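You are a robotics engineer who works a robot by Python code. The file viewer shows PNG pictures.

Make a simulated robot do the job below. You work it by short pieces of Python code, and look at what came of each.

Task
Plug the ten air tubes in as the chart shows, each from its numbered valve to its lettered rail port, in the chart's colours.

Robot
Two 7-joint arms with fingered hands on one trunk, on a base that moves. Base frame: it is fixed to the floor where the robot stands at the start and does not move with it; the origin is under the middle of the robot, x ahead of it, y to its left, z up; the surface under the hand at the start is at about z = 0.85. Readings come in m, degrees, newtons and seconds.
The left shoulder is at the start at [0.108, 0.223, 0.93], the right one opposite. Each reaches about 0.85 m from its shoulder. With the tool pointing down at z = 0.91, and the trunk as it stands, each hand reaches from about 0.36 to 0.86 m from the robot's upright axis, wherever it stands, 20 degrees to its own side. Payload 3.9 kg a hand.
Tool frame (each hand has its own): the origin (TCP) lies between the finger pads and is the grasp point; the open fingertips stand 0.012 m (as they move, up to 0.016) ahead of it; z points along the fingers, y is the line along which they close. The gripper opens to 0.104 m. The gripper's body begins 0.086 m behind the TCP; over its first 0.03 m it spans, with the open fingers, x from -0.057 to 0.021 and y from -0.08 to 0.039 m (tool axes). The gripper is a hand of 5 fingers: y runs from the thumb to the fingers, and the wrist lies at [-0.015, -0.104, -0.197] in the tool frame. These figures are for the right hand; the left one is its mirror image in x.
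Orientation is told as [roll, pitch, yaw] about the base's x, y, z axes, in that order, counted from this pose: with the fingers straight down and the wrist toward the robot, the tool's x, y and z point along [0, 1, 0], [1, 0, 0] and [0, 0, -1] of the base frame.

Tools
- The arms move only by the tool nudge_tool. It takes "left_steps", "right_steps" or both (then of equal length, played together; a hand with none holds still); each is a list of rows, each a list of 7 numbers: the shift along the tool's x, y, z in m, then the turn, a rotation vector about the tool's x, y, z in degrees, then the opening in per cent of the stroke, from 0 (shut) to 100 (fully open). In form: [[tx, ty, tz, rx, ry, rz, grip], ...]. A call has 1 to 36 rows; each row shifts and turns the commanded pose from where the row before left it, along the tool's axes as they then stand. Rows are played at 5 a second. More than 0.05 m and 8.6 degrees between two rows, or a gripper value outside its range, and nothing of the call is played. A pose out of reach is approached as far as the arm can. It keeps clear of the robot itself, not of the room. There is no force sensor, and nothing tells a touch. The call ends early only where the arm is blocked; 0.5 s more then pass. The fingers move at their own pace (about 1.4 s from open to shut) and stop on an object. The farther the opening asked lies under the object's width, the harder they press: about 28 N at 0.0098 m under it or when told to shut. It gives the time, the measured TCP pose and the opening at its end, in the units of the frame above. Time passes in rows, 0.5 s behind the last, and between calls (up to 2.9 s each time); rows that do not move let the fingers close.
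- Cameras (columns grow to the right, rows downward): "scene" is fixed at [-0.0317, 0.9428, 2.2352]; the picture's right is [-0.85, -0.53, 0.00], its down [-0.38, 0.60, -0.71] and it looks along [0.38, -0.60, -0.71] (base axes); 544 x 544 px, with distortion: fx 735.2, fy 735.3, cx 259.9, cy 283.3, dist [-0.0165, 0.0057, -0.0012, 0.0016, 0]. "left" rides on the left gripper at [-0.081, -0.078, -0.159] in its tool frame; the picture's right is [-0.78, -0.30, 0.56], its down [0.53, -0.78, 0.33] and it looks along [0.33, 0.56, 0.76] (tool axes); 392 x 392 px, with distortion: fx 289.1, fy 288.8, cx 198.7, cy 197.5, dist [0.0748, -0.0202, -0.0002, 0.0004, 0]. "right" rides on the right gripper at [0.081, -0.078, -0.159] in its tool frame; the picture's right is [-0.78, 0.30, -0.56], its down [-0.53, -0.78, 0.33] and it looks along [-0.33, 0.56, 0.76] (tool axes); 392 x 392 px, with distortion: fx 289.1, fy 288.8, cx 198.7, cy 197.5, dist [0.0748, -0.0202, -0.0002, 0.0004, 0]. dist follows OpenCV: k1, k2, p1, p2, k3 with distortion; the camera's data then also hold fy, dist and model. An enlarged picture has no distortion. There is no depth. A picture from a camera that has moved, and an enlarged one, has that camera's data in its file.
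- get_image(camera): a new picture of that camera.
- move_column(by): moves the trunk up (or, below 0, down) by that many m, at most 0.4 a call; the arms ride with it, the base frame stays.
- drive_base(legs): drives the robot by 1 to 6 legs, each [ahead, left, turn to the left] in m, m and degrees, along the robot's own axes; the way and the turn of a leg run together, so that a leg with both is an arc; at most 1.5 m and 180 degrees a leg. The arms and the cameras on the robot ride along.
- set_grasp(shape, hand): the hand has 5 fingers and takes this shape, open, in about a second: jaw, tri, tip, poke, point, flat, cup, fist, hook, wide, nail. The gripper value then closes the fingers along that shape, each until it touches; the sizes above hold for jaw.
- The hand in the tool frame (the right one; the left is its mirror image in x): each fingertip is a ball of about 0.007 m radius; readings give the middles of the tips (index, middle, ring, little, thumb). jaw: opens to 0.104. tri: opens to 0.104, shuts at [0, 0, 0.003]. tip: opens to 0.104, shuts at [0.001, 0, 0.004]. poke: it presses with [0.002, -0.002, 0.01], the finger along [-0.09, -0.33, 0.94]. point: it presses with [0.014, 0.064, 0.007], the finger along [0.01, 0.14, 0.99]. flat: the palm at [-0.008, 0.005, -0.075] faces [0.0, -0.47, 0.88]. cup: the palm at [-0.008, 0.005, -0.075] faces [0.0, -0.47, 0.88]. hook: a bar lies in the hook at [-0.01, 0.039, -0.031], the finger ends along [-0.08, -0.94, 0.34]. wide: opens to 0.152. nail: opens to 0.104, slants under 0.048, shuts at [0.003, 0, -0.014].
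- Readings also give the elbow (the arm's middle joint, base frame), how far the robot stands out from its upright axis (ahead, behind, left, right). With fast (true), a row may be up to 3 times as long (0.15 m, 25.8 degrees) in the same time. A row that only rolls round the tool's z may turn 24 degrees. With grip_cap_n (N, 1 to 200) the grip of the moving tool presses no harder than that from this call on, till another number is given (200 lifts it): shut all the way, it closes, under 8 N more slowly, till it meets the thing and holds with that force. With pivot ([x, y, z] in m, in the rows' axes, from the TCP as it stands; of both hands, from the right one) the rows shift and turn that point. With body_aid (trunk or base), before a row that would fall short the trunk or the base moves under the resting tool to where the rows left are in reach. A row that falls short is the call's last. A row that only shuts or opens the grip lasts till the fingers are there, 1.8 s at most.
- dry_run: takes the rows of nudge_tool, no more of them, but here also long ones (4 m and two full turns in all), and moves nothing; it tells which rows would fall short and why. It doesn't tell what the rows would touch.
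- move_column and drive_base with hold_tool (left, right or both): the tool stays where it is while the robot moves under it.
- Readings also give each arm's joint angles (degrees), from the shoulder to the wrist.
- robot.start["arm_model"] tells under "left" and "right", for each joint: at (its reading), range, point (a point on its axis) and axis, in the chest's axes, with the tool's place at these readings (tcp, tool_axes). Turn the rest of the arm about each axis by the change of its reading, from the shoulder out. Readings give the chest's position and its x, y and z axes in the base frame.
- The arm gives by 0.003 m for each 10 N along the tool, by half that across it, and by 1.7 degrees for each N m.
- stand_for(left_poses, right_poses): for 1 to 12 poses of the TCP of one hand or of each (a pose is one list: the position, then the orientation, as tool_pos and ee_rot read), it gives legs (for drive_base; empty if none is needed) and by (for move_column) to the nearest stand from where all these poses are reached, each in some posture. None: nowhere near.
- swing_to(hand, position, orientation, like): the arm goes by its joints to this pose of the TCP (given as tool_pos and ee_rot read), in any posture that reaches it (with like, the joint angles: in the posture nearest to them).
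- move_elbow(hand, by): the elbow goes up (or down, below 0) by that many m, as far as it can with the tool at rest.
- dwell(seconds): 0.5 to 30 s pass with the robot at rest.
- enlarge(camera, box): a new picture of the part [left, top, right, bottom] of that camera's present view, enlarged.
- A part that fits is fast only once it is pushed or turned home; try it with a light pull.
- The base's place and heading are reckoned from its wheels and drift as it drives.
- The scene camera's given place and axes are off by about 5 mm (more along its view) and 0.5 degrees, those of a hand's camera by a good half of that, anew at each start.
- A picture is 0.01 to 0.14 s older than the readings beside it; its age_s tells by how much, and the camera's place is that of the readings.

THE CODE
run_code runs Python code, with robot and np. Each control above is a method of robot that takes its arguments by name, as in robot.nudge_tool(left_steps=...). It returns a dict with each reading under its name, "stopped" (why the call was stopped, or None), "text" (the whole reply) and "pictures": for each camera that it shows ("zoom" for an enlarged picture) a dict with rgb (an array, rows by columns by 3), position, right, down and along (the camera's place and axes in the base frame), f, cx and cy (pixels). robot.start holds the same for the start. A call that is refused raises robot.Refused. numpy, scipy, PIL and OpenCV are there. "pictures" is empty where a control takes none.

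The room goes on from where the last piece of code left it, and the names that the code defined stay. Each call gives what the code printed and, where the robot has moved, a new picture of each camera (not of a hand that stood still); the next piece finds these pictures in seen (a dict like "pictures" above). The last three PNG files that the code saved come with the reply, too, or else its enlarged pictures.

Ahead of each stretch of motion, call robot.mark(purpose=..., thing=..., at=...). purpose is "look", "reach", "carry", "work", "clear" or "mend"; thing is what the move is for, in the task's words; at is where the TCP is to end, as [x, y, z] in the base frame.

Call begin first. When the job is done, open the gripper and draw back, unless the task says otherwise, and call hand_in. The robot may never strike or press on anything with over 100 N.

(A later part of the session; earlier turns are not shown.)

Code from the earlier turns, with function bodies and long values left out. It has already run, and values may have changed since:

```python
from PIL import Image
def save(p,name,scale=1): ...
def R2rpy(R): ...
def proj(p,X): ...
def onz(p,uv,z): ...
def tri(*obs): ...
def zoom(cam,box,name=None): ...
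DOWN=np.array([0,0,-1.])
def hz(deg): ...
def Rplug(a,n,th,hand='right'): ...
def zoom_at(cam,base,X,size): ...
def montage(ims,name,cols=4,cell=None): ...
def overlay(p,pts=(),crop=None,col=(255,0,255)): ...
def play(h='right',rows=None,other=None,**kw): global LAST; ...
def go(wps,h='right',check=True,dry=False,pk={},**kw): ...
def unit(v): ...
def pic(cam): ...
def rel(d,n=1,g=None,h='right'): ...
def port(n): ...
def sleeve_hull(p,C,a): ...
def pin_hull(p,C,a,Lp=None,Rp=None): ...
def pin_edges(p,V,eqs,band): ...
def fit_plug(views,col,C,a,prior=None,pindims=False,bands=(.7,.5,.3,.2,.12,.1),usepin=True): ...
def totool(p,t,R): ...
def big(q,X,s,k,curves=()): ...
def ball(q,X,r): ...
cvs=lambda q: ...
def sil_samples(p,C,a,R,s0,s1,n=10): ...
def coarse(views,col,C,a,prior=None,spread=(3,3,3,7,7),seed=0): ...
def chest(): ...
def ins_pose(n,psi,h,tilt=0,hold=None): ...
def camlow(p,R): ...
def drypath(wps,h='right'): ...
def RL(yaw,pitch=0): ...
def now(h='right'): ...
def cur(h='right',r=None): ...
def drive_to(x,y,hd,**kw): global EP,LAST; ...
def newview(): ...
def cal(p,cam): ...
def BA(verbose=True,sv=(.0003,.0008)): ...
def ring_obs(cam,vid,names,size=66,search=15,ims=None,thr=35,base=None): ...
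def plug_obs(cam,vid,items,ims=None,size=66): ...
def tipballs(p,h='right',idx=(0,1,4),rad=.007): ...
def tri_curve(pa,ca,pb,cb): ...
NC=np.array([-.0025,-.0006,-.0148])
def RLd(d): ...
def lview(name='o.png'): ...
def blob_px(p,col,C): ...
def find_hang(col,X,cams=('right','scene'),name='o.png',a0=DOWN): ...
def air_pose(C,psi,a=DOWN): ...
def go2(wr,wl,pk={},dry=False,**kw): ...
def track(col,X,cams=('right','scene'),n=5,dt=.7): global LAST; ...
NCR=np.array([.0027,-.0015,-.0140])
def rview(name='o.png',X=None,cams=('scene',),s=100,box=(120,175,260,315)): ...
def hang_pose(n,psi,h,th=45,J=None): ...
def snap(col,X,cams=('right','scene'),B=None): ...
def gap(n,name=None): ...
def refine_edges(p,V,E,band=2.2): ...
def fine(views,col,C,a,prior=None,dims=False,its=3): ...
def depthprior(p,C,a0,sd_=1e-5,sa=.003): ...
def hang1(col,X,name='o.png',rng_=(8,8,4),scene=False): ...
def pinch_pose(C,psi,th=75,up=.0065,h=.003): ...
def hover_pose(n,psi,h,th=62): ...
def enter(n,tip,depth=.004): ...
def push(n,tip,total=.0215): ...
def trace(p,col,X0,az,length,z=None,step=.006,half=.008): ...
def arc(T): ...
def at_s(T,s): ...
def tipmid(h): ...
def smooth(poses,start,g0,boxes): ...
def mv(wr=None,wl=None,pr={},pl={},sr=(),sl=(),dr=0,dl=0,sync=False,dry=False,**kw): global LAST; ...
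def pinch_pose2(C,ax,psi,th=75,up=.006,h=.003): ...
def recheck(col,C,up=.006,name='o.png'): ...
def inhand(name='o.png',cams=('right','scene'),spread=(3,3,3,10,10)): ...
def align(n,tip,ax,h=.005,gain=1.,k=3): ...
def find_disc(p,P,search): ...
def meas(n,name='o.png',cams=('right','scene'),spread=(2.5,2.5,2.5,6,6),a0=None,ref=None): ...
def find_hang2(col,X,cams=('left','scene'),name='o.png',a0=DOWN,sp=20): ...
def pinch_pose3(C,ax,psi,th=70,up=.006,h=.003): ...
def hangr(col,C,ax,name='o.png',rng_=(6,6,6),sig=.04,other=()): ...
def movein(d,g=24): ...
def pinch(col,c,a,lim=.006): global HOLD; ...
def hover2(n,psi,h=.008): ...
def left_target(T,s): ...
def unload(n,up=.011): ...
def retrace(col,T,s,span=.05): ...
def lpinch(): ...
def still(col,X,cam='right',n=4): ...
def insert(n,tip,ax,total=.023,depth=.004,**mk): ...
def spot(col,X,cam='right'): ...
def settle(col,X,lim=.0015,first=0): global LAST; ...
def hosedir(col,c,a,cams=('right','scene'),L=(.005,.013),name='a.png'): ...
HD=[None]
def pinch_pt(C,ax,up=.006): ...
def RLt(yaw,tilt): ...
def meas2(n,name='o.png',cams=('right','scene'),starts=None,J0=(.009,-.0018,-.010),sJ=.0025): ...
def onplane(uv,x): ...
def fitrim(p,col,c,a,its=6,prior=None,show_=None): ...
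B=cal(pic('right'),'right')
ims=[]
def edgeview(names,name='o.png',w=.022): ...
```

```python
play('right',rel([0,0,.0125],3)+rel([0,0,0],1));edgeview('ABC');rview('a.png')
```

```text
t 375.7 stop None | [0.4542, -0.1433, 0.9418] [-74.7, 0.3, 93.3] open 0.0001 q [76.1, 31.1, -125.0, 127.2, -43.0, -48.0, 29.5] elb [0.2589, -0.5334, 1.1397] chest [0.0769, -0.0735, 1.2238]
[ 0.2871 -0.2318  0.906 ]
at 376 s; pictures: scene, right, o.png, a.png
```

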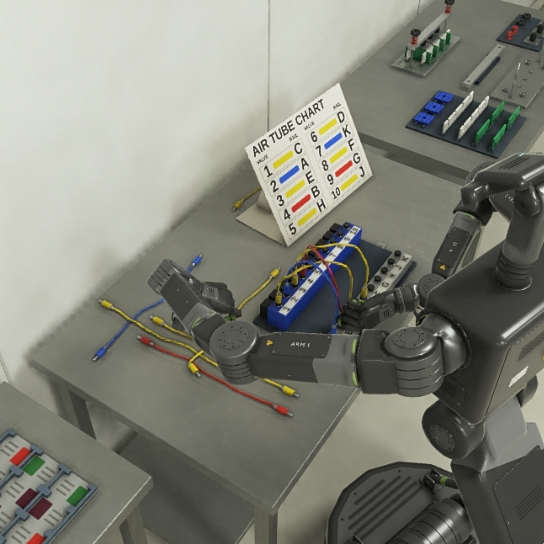

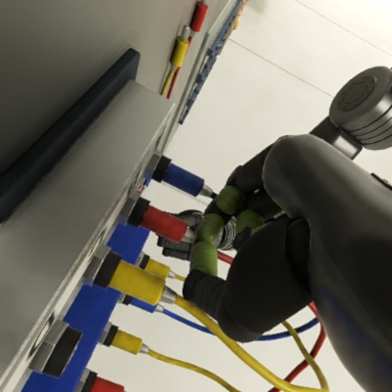

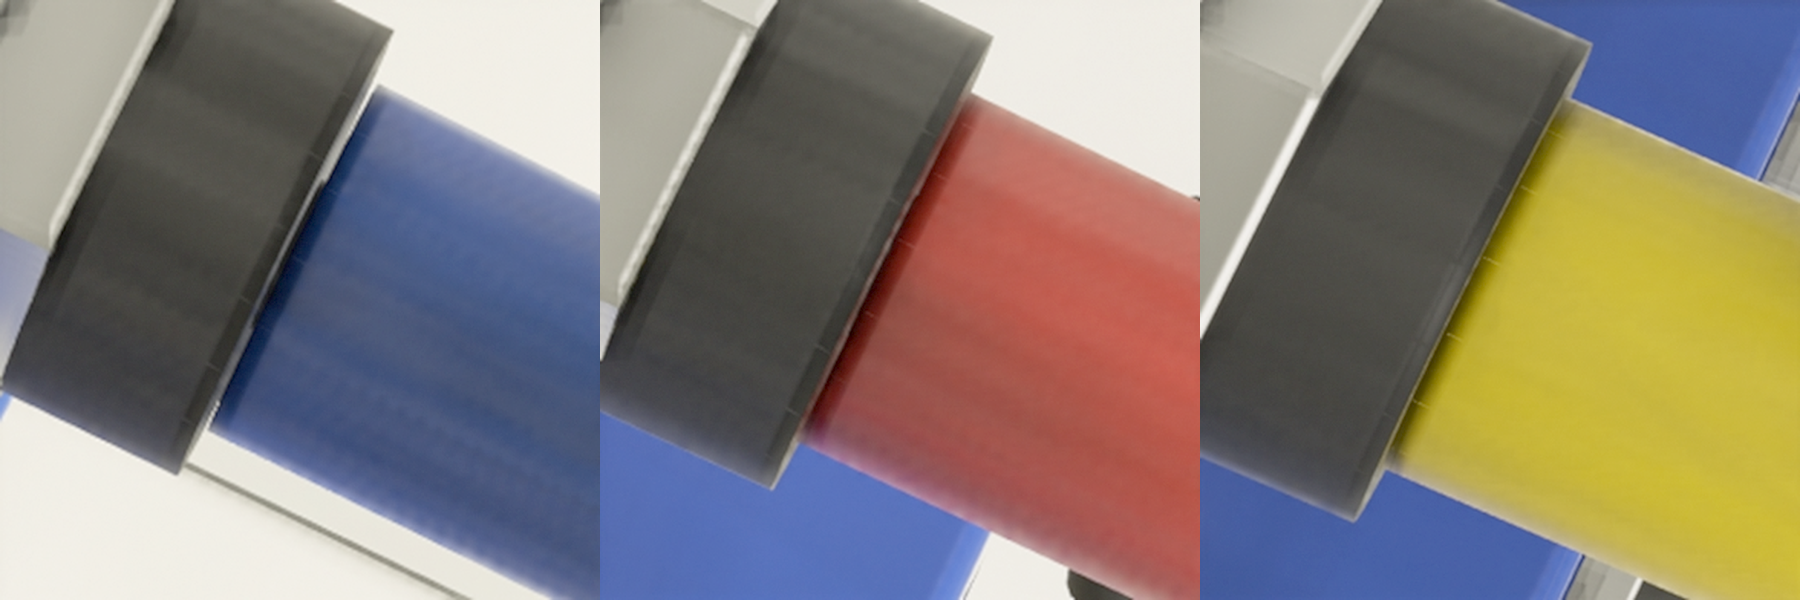

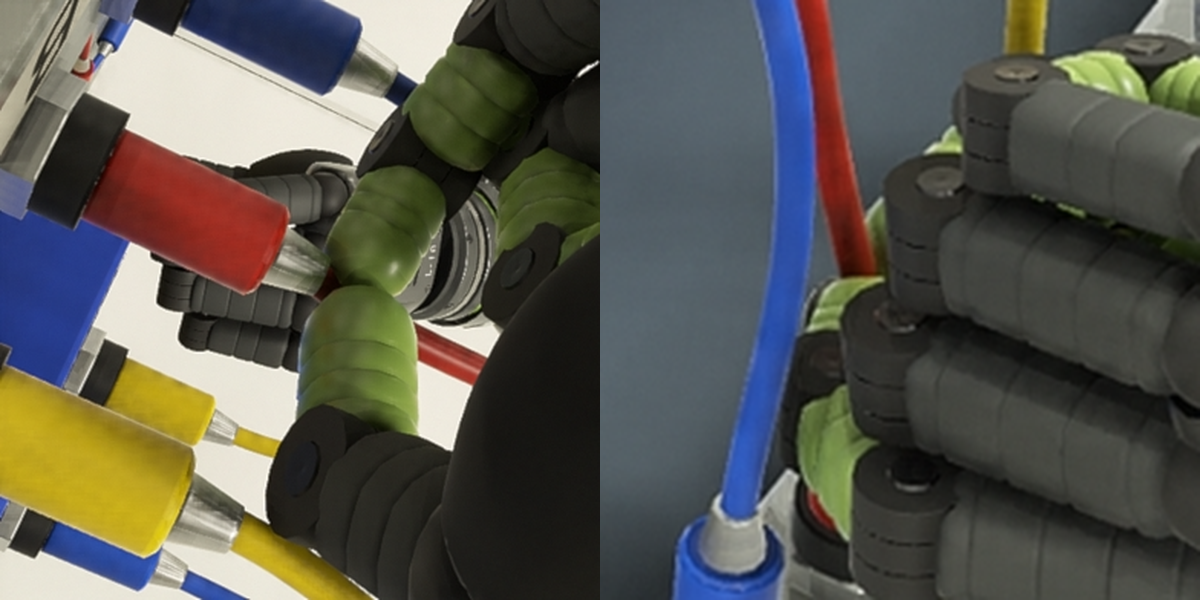

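```python
pl_=cal(pic('left'),'left')
X0=onz(pl_,(290,259),.856);print(X0)
Tq=trace(pl_,'y',X0[:2],-90,.06,z=.8545,half=.006);print(Tq.round(4))
print('ferrule left',onz(cal(zoom_at('scene',cal(pic('scene'),'scene'),[.7,.12,.857],60),'scene'),(272,272),.857))
overlay(pl_,[proj(pl_,Tq)]).resize((784,784)).save('o.png');save(zoom_at('scene',cal(pic('scene'),'scene'),[.7,.12,.857],60),'a.png')
tl,Rl=now('left');print(tl+Rl@NC,Rl[:,0])
```

```text
[0.6958 0.0351 0.856 ]
[[ 0.6959  0.0351  0.8545]
 [ 0.6959  0.0291  0.8545]
 [ 0.6951  0.0231  0.8545]
 [ 0.694   0.0171  0.8545]
 [ 0.6931  0.0111  0.8545]
 [ 0.6926  0.0052  0.8545]
 [ 0.6922 -0.0008  0.8545]
 [ 0.6919 -0.0068  0.8545]
 [ 0.6918 -0.0128  0.8545]
 [ 0.6921 -0.0189  0.8545]
 [ 0.6925 -0.0249  0.8545]]
ferrule left [0.7009 0.1191 0.857 ]
[0.696  0.0046 0.9094] [ 0.5936 -0.7628  0.2563]
at 376 s; pictures: o.png, a.png
```

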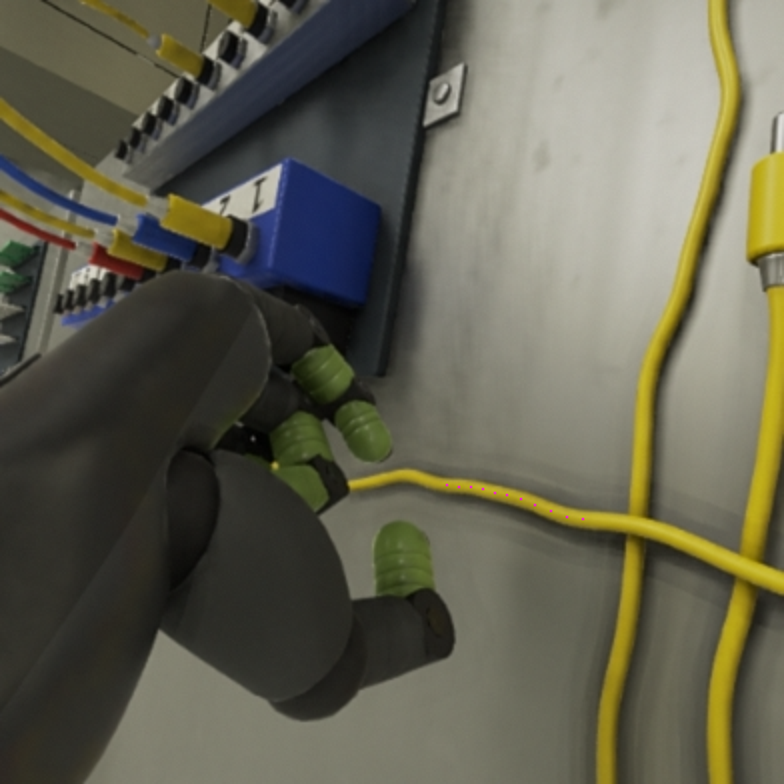

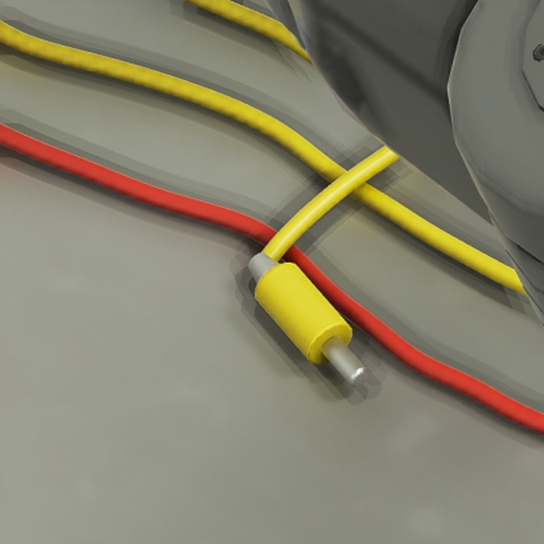

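```python
t,R=now();tl,Rl=now('left')
X5=np.array([.6926,.005,.8583]);eL=X5-Rl@NC
robot.mark(purpose='clear',thing='red tube at rail port B',at=[float(x) for x in t-R[:,2]*.05])
play('right',rel([0,0,0],1,10))
robot.mark(purpose='reach',thing='yellow tube for valve 5',at=[float(x) for x in eL])
mv([(t-R[:,2]*.02+[0,0,.002],R,10,.4),(t-R[:,2]*.052+[0,0,.008],Rplug(DOWN,hz(10),70),20)],[(eL+[0,0,.012],Rl,20,.5),(eL,Rl,20,.15)],pr=dict(vmax=.03),pl=dict(vmax=.03))
lpinch()
```

```text
t 377.2 stop None | [0.4558, -0.1441, 0.941] [-75.1, 0.4, 93.0] open 0.0123 q [76.1, 31.0, -124.9, 127.2, -43.0, -48.2, 29.4] elb [0.2589, -0.5334, 1.1397] chest [0.0772, -0.0735, 1.2239]
5 rows
t 378.7 stop None | [0.4038, -0.1461, 0.9635] [-69.8, 0.0, 99.9] open 0.0212 q [81.5, 37.5, -127.7, 137.2, -39.5, -41.4, 27.4] elb [0.2349, -0.5552, 1.1697] chest [0.0754, -0.0742, 1.2256]
t 378.7 stop None | [0.6976, -0.0007, 0.8453] [15.1, -0.1, -142.2] open 0.0217 q [67.7, 33.1, -76.4, 41.1, 116.2, -84.3, -128.9] elb [0.4854, 0.2013, 1.1187] chest [0.0754, -0.0742, 1.2256]
tip z before closing [0.6937 0.0025 0.8582]
t 380.0 stop None | [0.6966, -0.0004, 0.8459] [15.1, -0.1, -142.2] open 0.0 q [67.7, 33.1, -76.4, 41.1, 116.2, -84.4, -128.8] elb [0.4846, 0.2008, 1.1175] chest [0.0749, -0.0743, 1.2256]
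[-0.0045, 0.0066, -0.0126] [-0.0024, -0.0111, -0.0135]
t 383.1 stop None | [0.6948, -0.0024, 0.8725] [15.1, -0.1, -142.2] open 0.0 q [69.3, 35.5, -75.4, 46.3, 115.7, -85.3, -124.9] elb [0.483, 0.2106, 1.1286] chest [0.0757, -0.074, 1.2255]
[-0.005, 0.0052, -0.0128] [-0.0041, -0.0095, -0.0152]
at 384 s; pictures: scene, right, left, o.png
```

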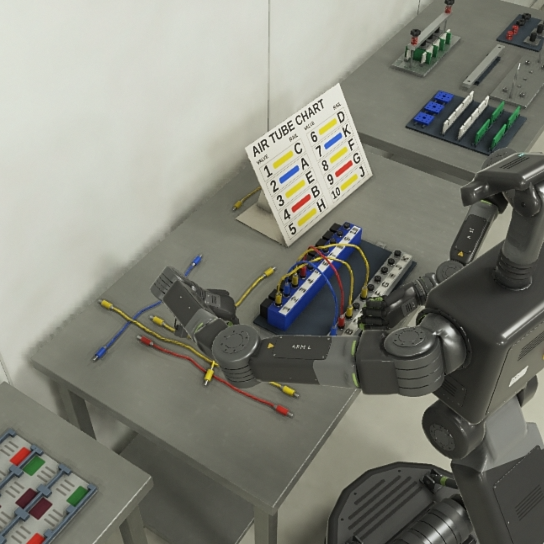

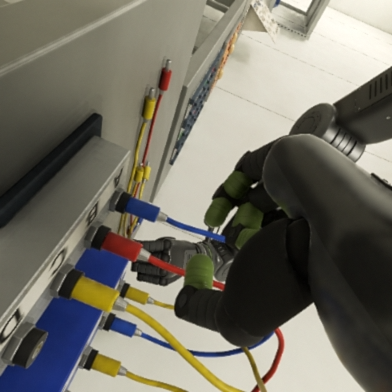

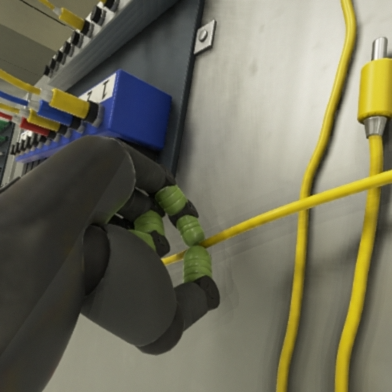

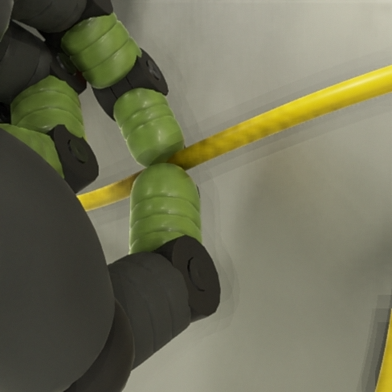

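```python
t,R=now();tl,Rl=now('left');Rl0=RLt(-90,-8)
Cexp=np.array([.63,-.295,1.02]);pp,Rp=pinch_pose(Cexp,38,th=70);wait=pp-hz(38)*.06
robot.mark(purpose='carry',thing='yellow tube to valve 5',at=[.562,-.292,1.235])
wl=[([.695,-.06,.99],RLt(-140,-15),0),([.685,-.13,1.10],RLt(-135,-15),0,.7),([.665,-.17,1.20],RLt(-122,-12),0),([.61,-.24,1.245],RLt(-102,-10),0),([.562,-.292,1.235],Rl0,0)]
wr=[([.385,-.24,1.0],Rplug(DOWN,hz(22),70),24),([.42,-.36,1.04],Rplug(DOWN,hz(32),70),24),([.51,-.39,1.055],Rp,24),(wait,Rp,24)]
r=mv(wr,wl,pl=dict(vmax=.03,acc=1),sl=(5,5,3),pr=dict(vmax=.03),dr=-1)
if r:X=settle('y',Cexp)
```

```text
31 rows
t 391.6 stop None | [0.5886, -0.3268, 1.0454] [-70.2, -0.3, 127.9] open 0.0251 q [65.3, 40.6, -64.2, 75.2, -39.1, 66.9, 22.7] elb [0.2095, -0.5619, 1.1211] chest [0.0767, -0.075, 1.224]
t 391.6 stop None | [0.5596, -0.2909, 1.2363] [8.3, 0.0, -90.1] open 0.0 q [112.3, 15.4, -83.8, 75.8, 106.1, -68.3, -10.8] elb [0.4827, 0.0988, 1.3427] chest [0.0767, -0.075, 1.224]
t 395.4 swing mm 5.9 [ 0.6237 -0.2914  1.013 ]
t 402.2 swing mm 0.7 [ 0.6279 -0.2939  1.0147]
at 403 s; pictures: scene, right, left, 1460_zoom.png, 1463_zoom.png, 1466_zoom.png
```

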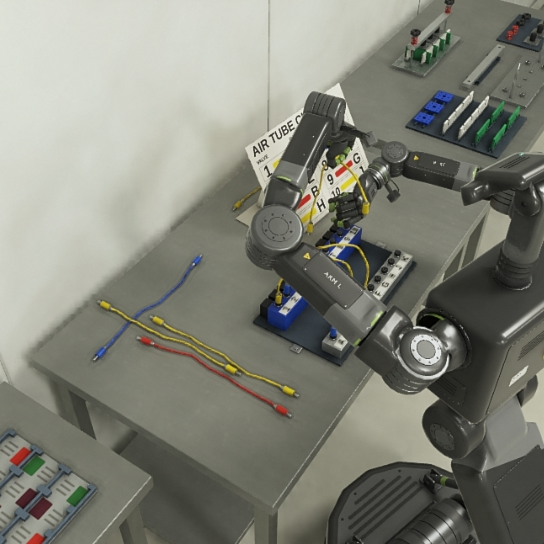

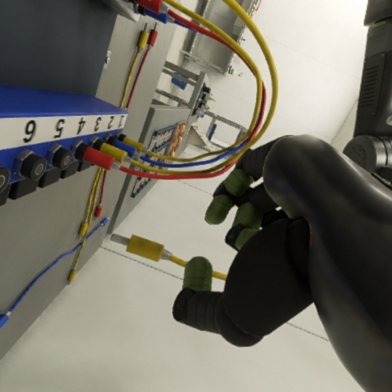

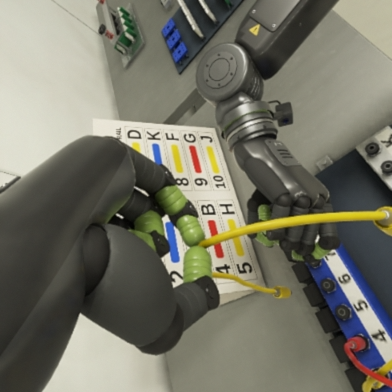

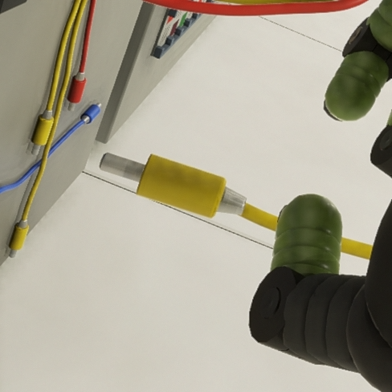

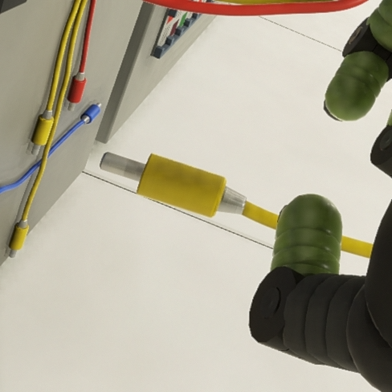

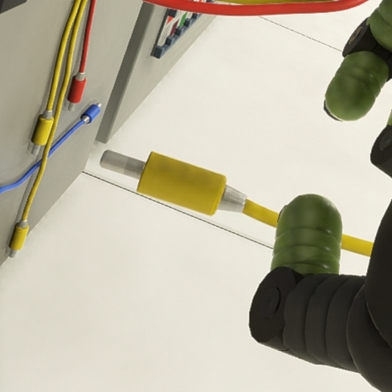

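```python
c,a,d=hangr('y',X,DOWN,rng_=(12,12,8),sig=.06)
pp,Rp,n_=pinch_pose3(c,a,38,th=68)
robot.mark(purpose='reach',thing='yellow tube, valve end',at=[float(x) for x in pp])
if go([(pp-n_*.025,Rp,24,.6),(pp,Rp,24,.4)],pk=dict(vmax=.03)): pinch('y',c,a)
```

```text
plug [ 0.6204 -0.3002  1.0149] [ 0.023 -0.068 -0.997] | in tool [-9.4  2.9 40.8] theta 71.6 ay -0.07 corr [38.9 36.1 -6.1] [(107, 66)] 0.08
t 406.2 stop None | [0.6274, -0.2898, 1.0388] [-66.5, 3.8, 128.1] open 0.0251 q [70.0, 32.3, -68.0, 69.3, -45.0, 64.7, 25.8] elb [0.2504, -0.5325, 1.1256] chest [0.077, -0.0748, 1.224]
plug [ 0.6217 -0.301   1.0147] [ 0.03  -0.076 -0.997] | in tool [  3.   -3.9 -12.3] theta 67.9 ay -0.01 corr [ 0.4 -2.7  0.4] [(106, 56)] 0.16
t 408.2 stop None | [0.628, -0.2922, 1.0393] [-66.5, 3.8, 128.1] open 0.0001 q [70.0, 32.4, -67.9, 69.1, -44.9, 65.0, 25.6] elb [0.2528, -0.5342, 1.1303] chest [0.077, -0.0748, 1.224]
[0.0035, 0.0043, -0.0135] [0.0021, -0.0109, -0.0135]
lean [ 1.9 -2.1] a_tool [0.917 0.015 0.398] theta 66.5 J [ 8.6 -1.9 -9.5] [(106, 59)] 0.19
at 409 s; pictures: scene, right, o.png, a.png
```

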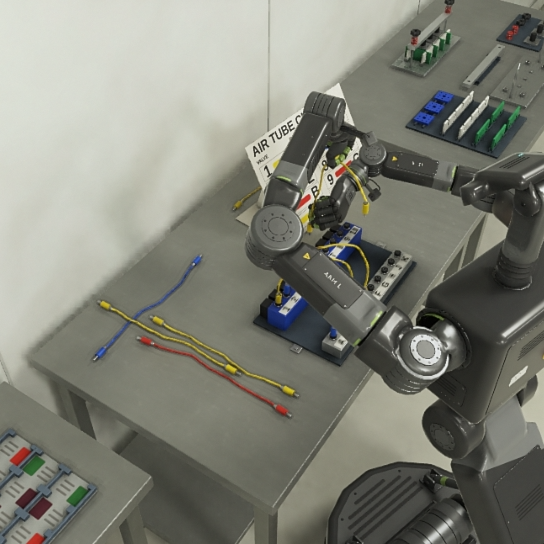

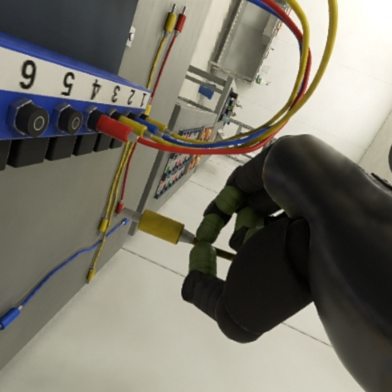

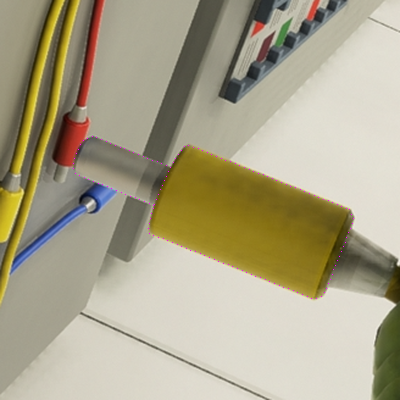

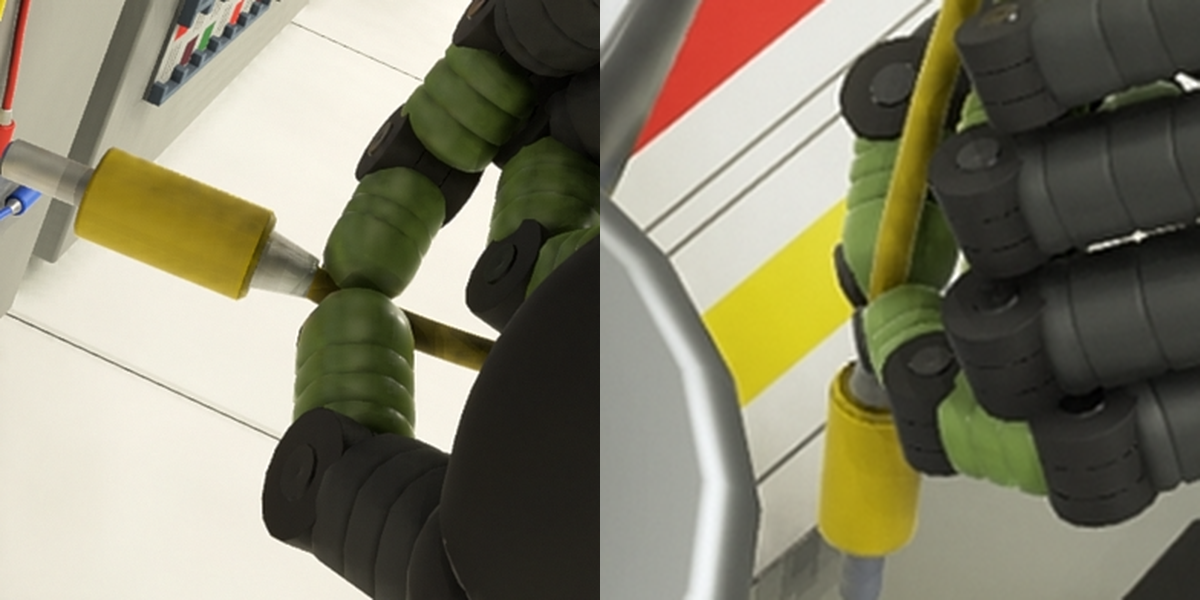

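```python
ph,Rh=hover2('5',38);t,R=now();tl,Rl=now('left')
robot.mark(purpose='carry',thing='yellow tube plug to valve 5',at=[float(x) for x in ph])
wr=[(ph+[.008,-.01,.032],Rh,0),(ph,Rh,0,.5)]
wl=[([.525,-.25,1.19],Rl,0),([.52,-.225,1.142],Rl,0)]
mv(wr,wl,pr=dict(vmax=.02),pl=dict(vmax=.02),sr=(3,),sl=(3,),sync=True)
tip,ax,t,R=meas('5',spread=(3,3,3,8,8))
```

```text
11 rows
t 412.1 stop None | [0.6017, -0.2546, 0.9857] [-66.5, 1.2, 128.1] open 0.0001 q [62.7, 32.7, -69.1, 75.1, -45.7, 58.3, 24.3] elb [0.2355, -0.5294, 1.098] chest [0.076, -0.076, 1.224]
t 412.1 stop None | [0.5189, -0.2255, 1.142] [8.3, -0.1, -90.1] open 0.0 q [107.0, 30.5, -89.3, 103.4, 97.0, -58.4, 0.8] elb [0.4956, 0.1819, 1.3076] chest [0.076, -0.076, 1.224]
tip-port mm [3.92 4.08 8.41] lean deg [2.6 4.2] J [ 7.9 -1.8 -9. ] ring shift [([-0.81, -0.11], 62), (None, 22)] [(106, 56), (67, 14)] 0.52
at 413 s; pictures: scene, right, left, o.png
```

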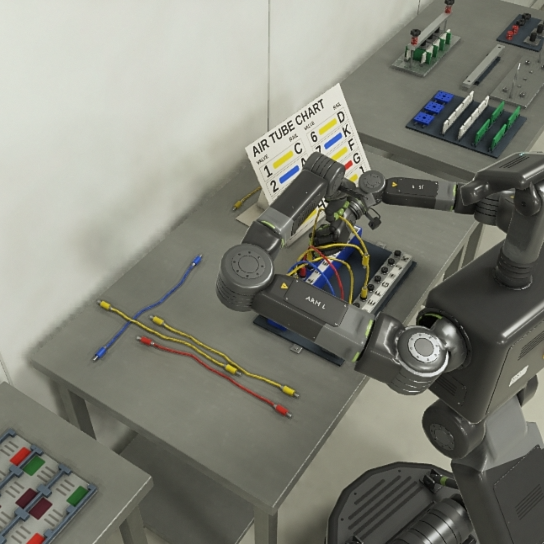

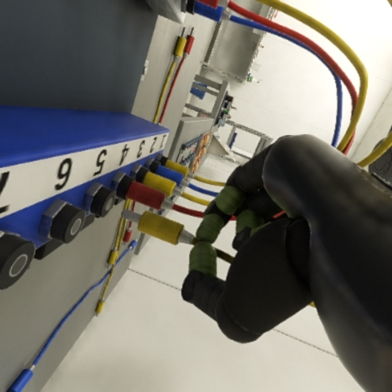

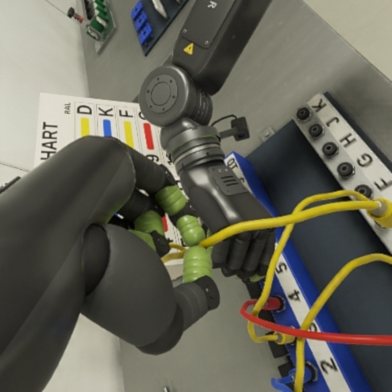

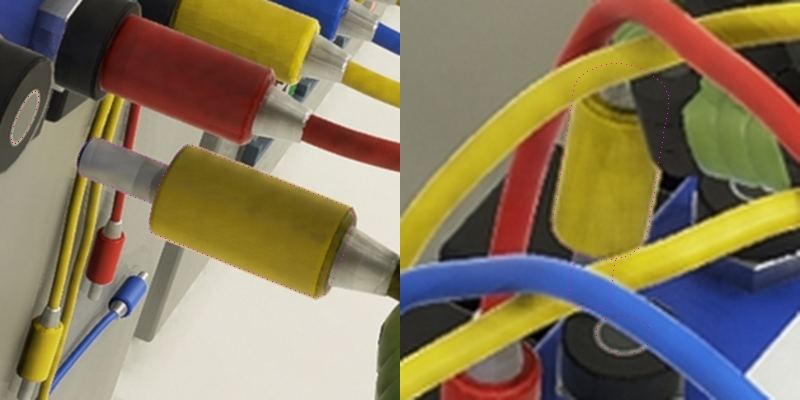

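```python
insert('5',tip,ax)
```

```text
t 414.9 stop None | [0.5981, -0.2573, 0.9751] [-66.6, 1.2, 128.1] open 0.0001 q [61.3, 33.0, -69.0, 74.8, -45.6, 58.5, 22.7] elb [0.2318, -0.531, 1.0915] chest [0.0756, -0.0759, 1.2241]
tip-port mm [-0.75  2.72 -3.43] lean deg [3.7 5.9] J [  8.5   0.7 -10. ] ring shift [(None, 19), (None, 16)] [(106, 35), (62, 13)] 0.62
NOT PUSHED
at 417 s; pictures: scene, right, o.png
```

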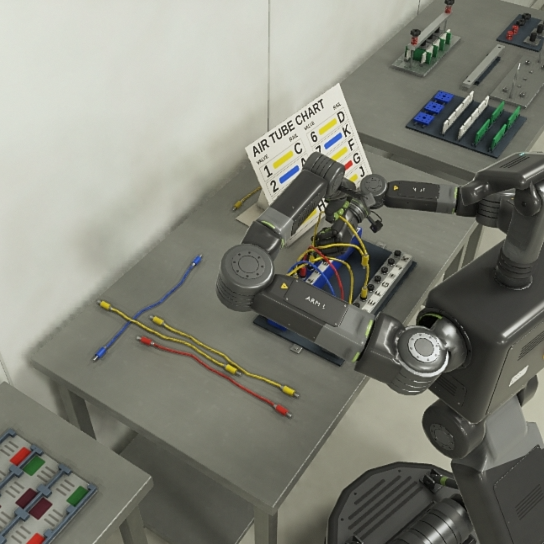

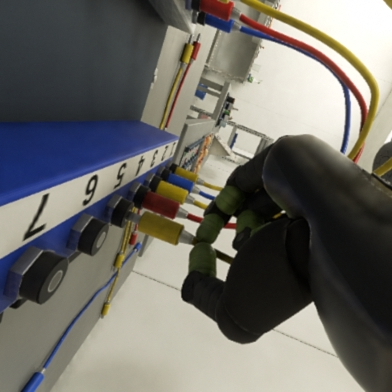

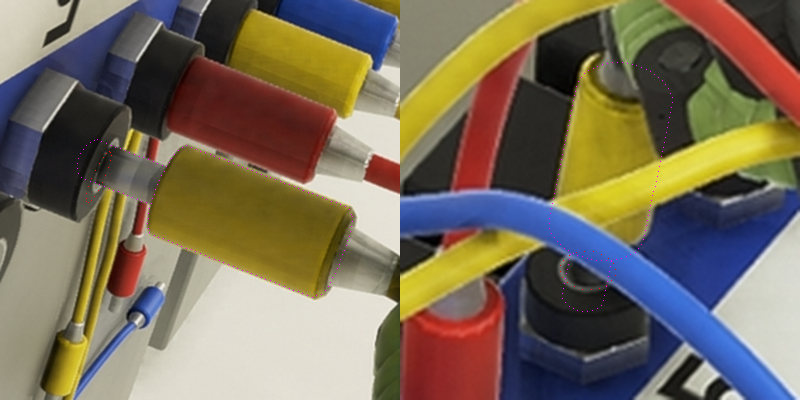

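```python
edgeview(['5'],'o.png',w=.03);gap('5','a.png')
```

```text
[ 0.5091 -0.4286  0.9651]
at 418 s; pictures: o.png, a.png
```

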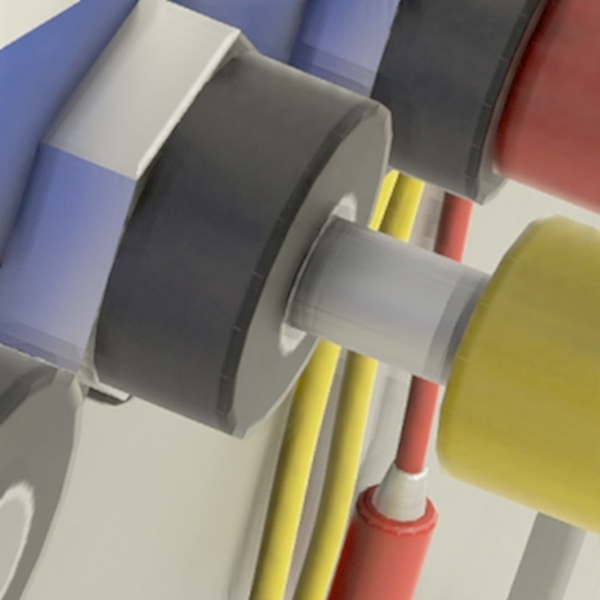

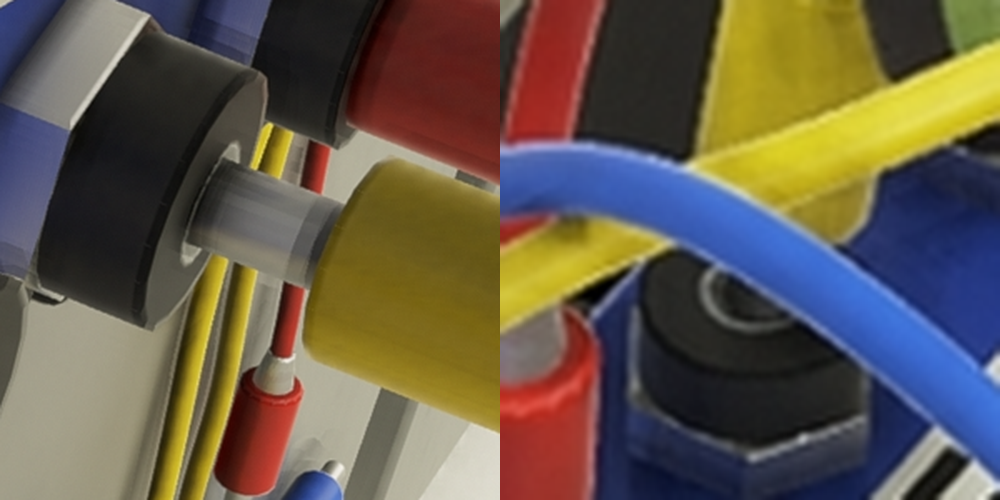

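```python
def home(n,s,total=.023,depth=.004):
    play('right',rel([s[0],s[1],-.003],2)+rel([0,0,-(total-depth-.003)],5)+rel([0,0,0],1));gap(n,'a.png')
home('5',[.0021,.0034])
```

```text
t 419.6 stop None | [0.6007, -0.2543, 0.9598] [-66.5, 1.2, 128.1] open 0.0001 q [60.2, 31.7, -69.0, 72.8, -45.7, 58.5, 20.8] elb [0.2354, -0.5256, 1.0864] chest [0.0749, -0.0728, 1.2251]
at 420 s; pictures: scene, right, a.png
```

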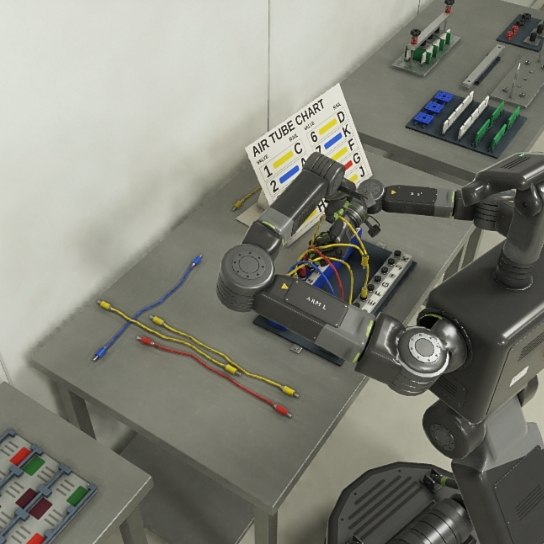

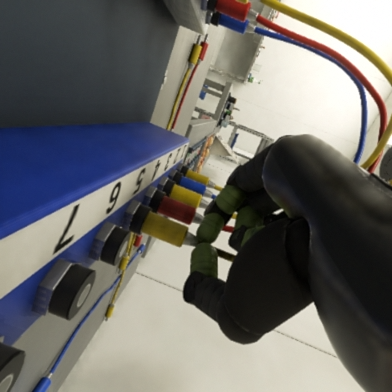

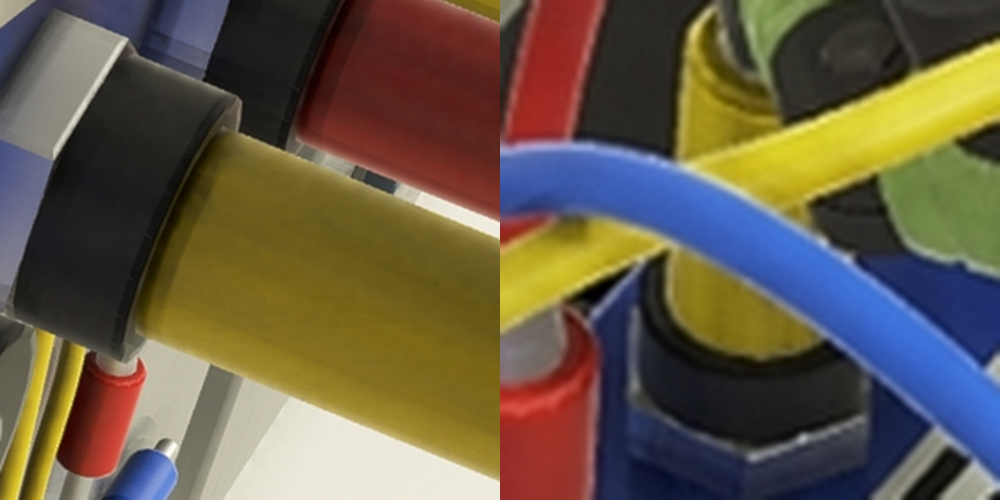

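```python
unload('5',.010)
ps=cal(pic('scene'),'scene');pl_=cal(pic('left'),'left');tl,Rl=now('left')
XB,e=tri((ps,(365,263)),(pl_,(386,212)));print(XB,e,XB-tl)
montage([zoom_at('scene',ps,XB,60)['rgb'],zoom('left',[312,170,392,250])['rgb']],'o.png',2,600)
```

```text
t 421.7 stop None | [0.5999, -0.255, 0.9645] [-66.3, 1.1, 128.0] open 0.0001 q [60.5, 32.3, -69.0, 73.8, -45.8, 58.3, 21.8] elb [0.2357, -0.5248, 1.0874] chest [0.0771, -0.0749, 1.2264]
[ 0.4305 -0.2186  1.0525] [0.0007, 0.0007] [-0.0901  0.0066 -0.0907]
at 422 s; pictures: scene, right, a.png, o.png
```

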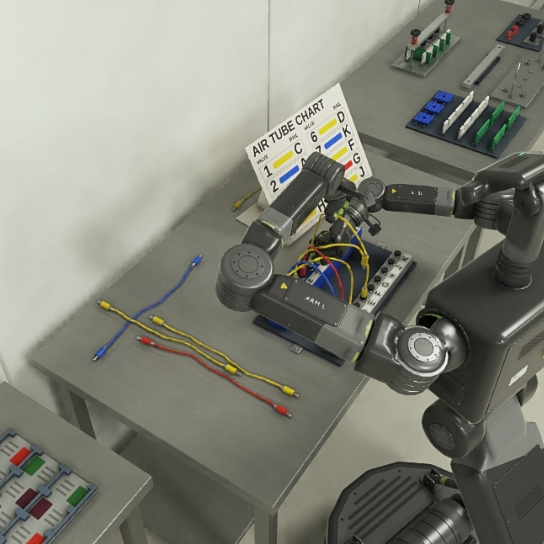

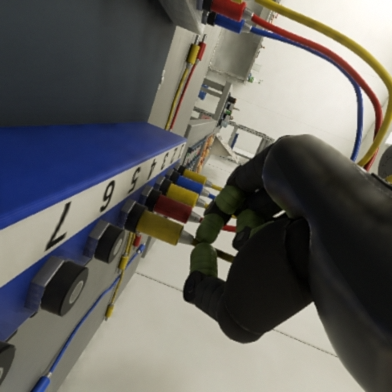

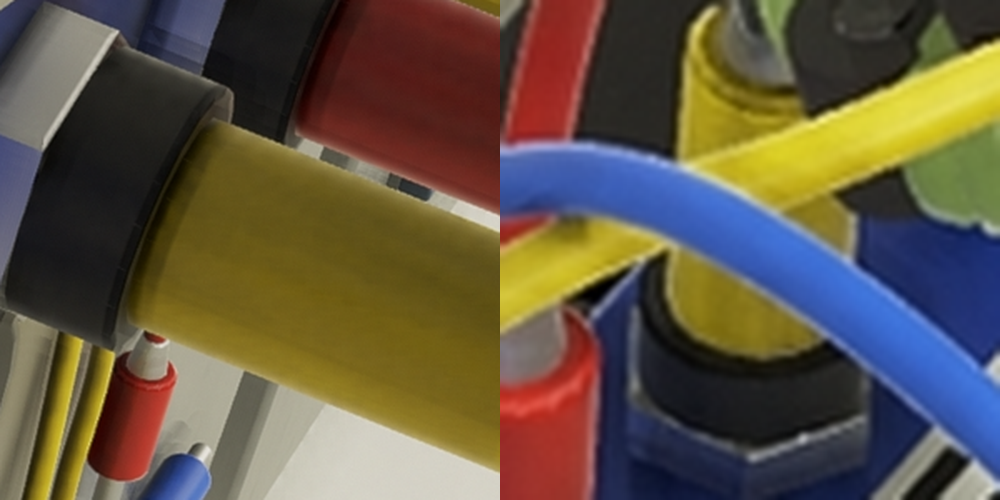

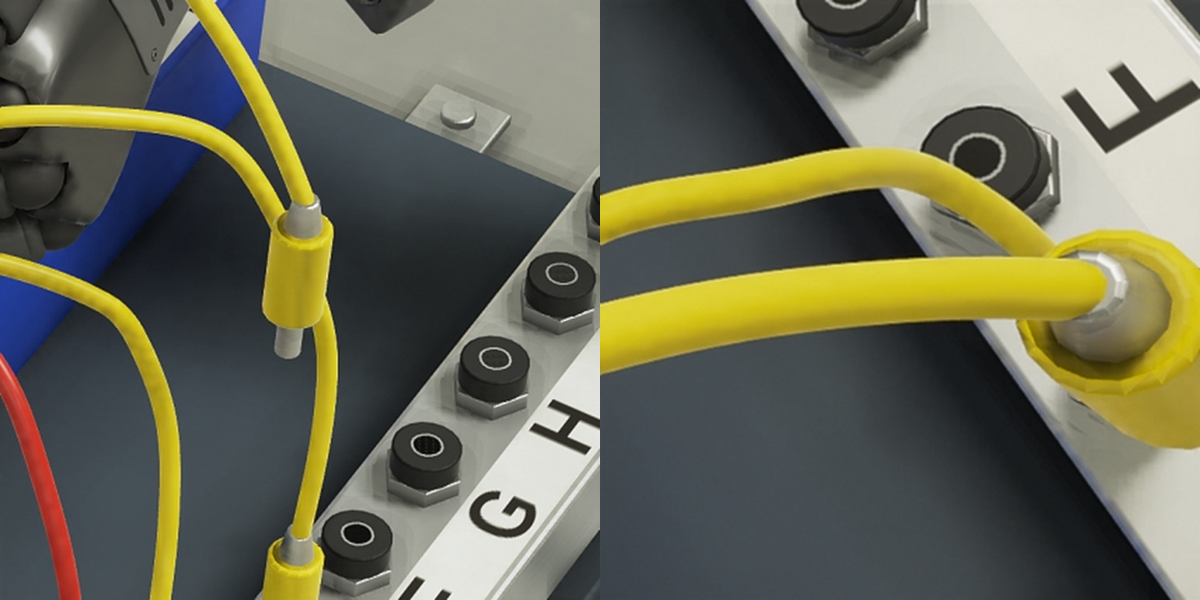

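```python
def pinch_pose4(C,ax,hd,psi,th=72,up=.006,h=.003):
    HD[0]=hd*1.1;n=unit(hz(psi)-hd*(hz(psi)@hd));R=Rplug(hd,n,th);return pinch_pt(C,ax,up)-R@(NCR+[0,0,h]),R,n
tl2=np.array([.529,-.333,1.127]);CB=XB-tl+tl2;hd=unit([-.5,.03,-.86])
t,R=now();pp,Rp,n_=pinch_pose4(CB,DOWN,hd,30,th=74);w=pp-n_*.05;print(w,R2rpy(Rp))
wr=[(t-R[:,2]*.04,R,22,.5),([.525,-.37,1.02],R,24),([.455,-.425,1.065],Rplug(DOWN,hz(34),56),24),(w+[-.008,-.03,.005],Rp,24),(w,Rp,24,.6)]
wl=[(tl2,Rl,0)]
mv(wr,wl,pr=dict(vmax=.035),pl=dict(vmax=.025),sl=(3,3),dl=4,dry=True)
```

```text
[ 0.4133 -0.3472  1.0797] [-49.1646 -17.7918 120.    ]
NOT PLAYED 15 every row is in reach
left fingertips at the last pose, as now bent (base frame): [[0.521, -0.338, 1.139], [0.528, -0.33, 1.182], [0.544, -0.327, 1.192], [0.555, -0.327, 1.199], [0.523, -0.323, 1.141]]
right fingertips at the last pose, as now bent (base frame): [[0.401, -0.351, 1.087], [0.387, -0.379, 1.123], [0.397, -0.383, 1.138], [0.402, -0.385, 1.15], [0.409, -0.362, 1.085]]
at 422 s; pictures: scene
```

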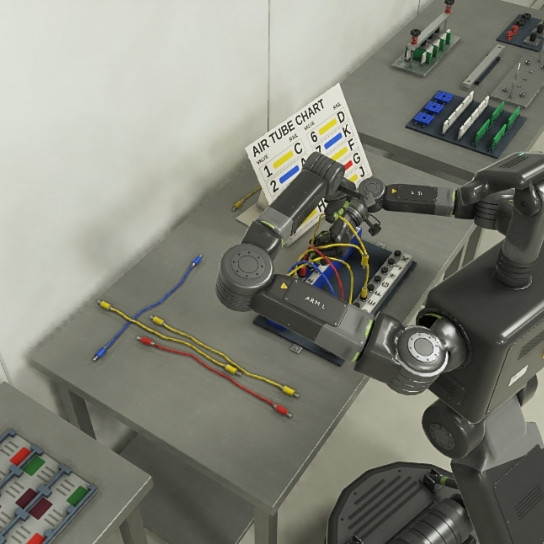

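```python
robot.mark(purpose='clear',thing='yellow tube at valve 5',at=[float(x) for x in t-R[:,2]*.04])
play('right',rel([0,0,0],1,20))
robot.mark(purpose='reach',thing='yellow tube, rail end',at=[float(x) for x in pp])
mv(wr,wl,pr=dict(vmax=.035),pl=dict(vmax=.025),sl=(3,3),dl=4)
X=settle('y',CB)
c,a,d=hangr('y',X,DOWN,rng_=(12,12,12),sig=.15,other=('scene',))
```

```text
t 423.9 stop None | [0.6004, -0.2554, 0.9648] [-66.4, 1.2, 128.1] open 0.0217 q [60.5, 32.1, -69.0, 73.5, -45.8, 58.5, 21.6] elb [0.2357, -0.5248, 1.0874] chest [0.0768, -0.0748, 1.2264]
15 rows
t 428.3 stop None | [0.4146, -0.3464, 1.0791] [-49.0, -17.7, 119.9] open 0.024 q [63.1, 68.1, -63.5, 108.6, -32.1, 63.5, 54.8] elb [0.0728, -0.6197, 1.1675] chest [0.075, -0.0767, 1.2238]
t 428.3 stop None | [0.5288, -0.3338, 1.1274] [8.3, 0.0, -90.1] open 0.0 q [105.1, 12.1, -91.3, 84.0, 95.9, -56.0, -0.7] elb [0.4939, 0.0779, 1.3033] chest [0.075, -0.0767, 1.2238]
t 431.1 swing mm 0.1 [ 0.4354 -0.3194  1.0528]
plug [ 0.4386 -0.3144  1.0527] [-0.008  0.007 -1.   ] | in tool [-23.3  12.6  32.1] theta 49.2 ay -0.3 corr [35.1 38.7 -3.9] [(92, 41), (94, 30)] 0.54
at 432 s; pictures: scene, right, left, o.png
```

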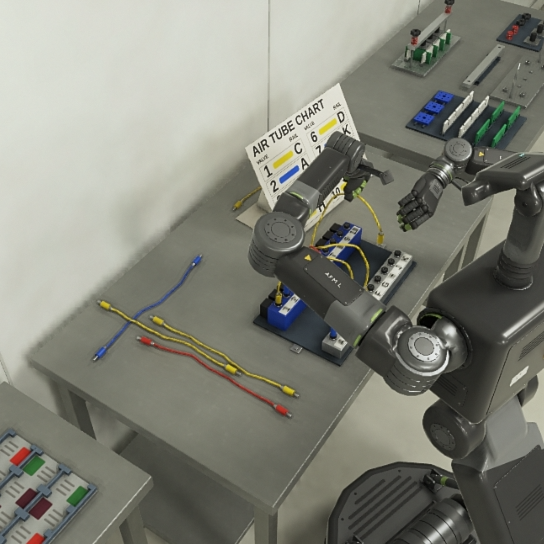

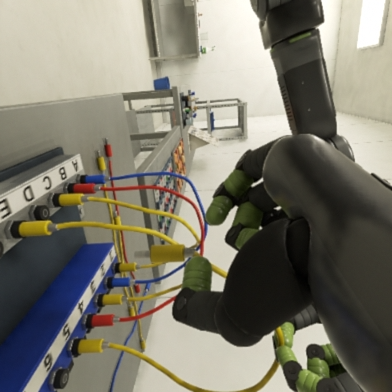

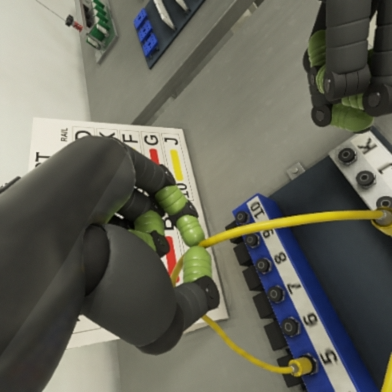

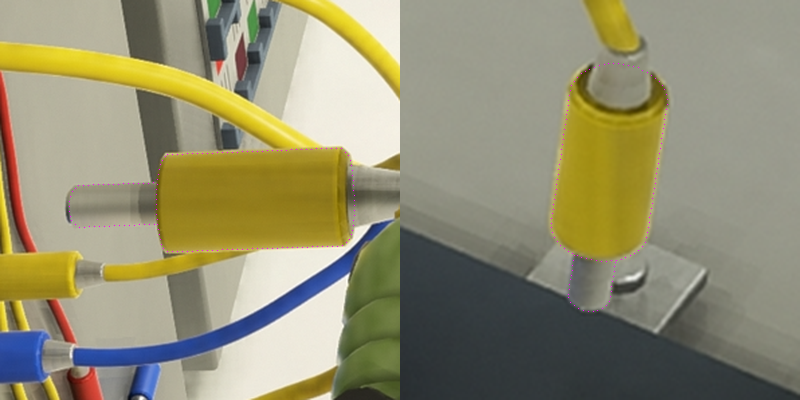

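```python
hd=unit([-.57,.08,-.82]);pp,Rp,n_=pinch_pose4(c,a,hd,30,th=76)
go([(pp-n_*.02,Rp,24,.6),(pp,Rp,24,.4)],pk=dict(vmax=.03))
c,a,d=hangr('y',c,a,rng_=(4,4,4));hd2=hosedir('y',c,a,cams=('right','left'));rview('b.png')
```

```text
t 432.9 stop None | [0.4487, -0.3086, 1.0764] [-48.9, -23.1, 119.9] open 0.024 q [65.0, 59.5, -67.1, 104.1, -31.0, 60.0, 57.0] elb [0.1208, -0.6106, 1.1508] chest [0.0755, -0.0765, 1.2242]
plug [ 0.4385 -0.314   1.0538] [-0.032 -0.028 -0.999] | in tool [  2.5  -1.7 -10.9] theta 51.5 ay -0.4 corr [ 0.3 -0.  -0. ] [(102, 57)] 0.45
hose dir [-0.32  0.75 -0.58] kink 55
at 433 s; pictures: scene, right, o.png, a.png, b.png
```

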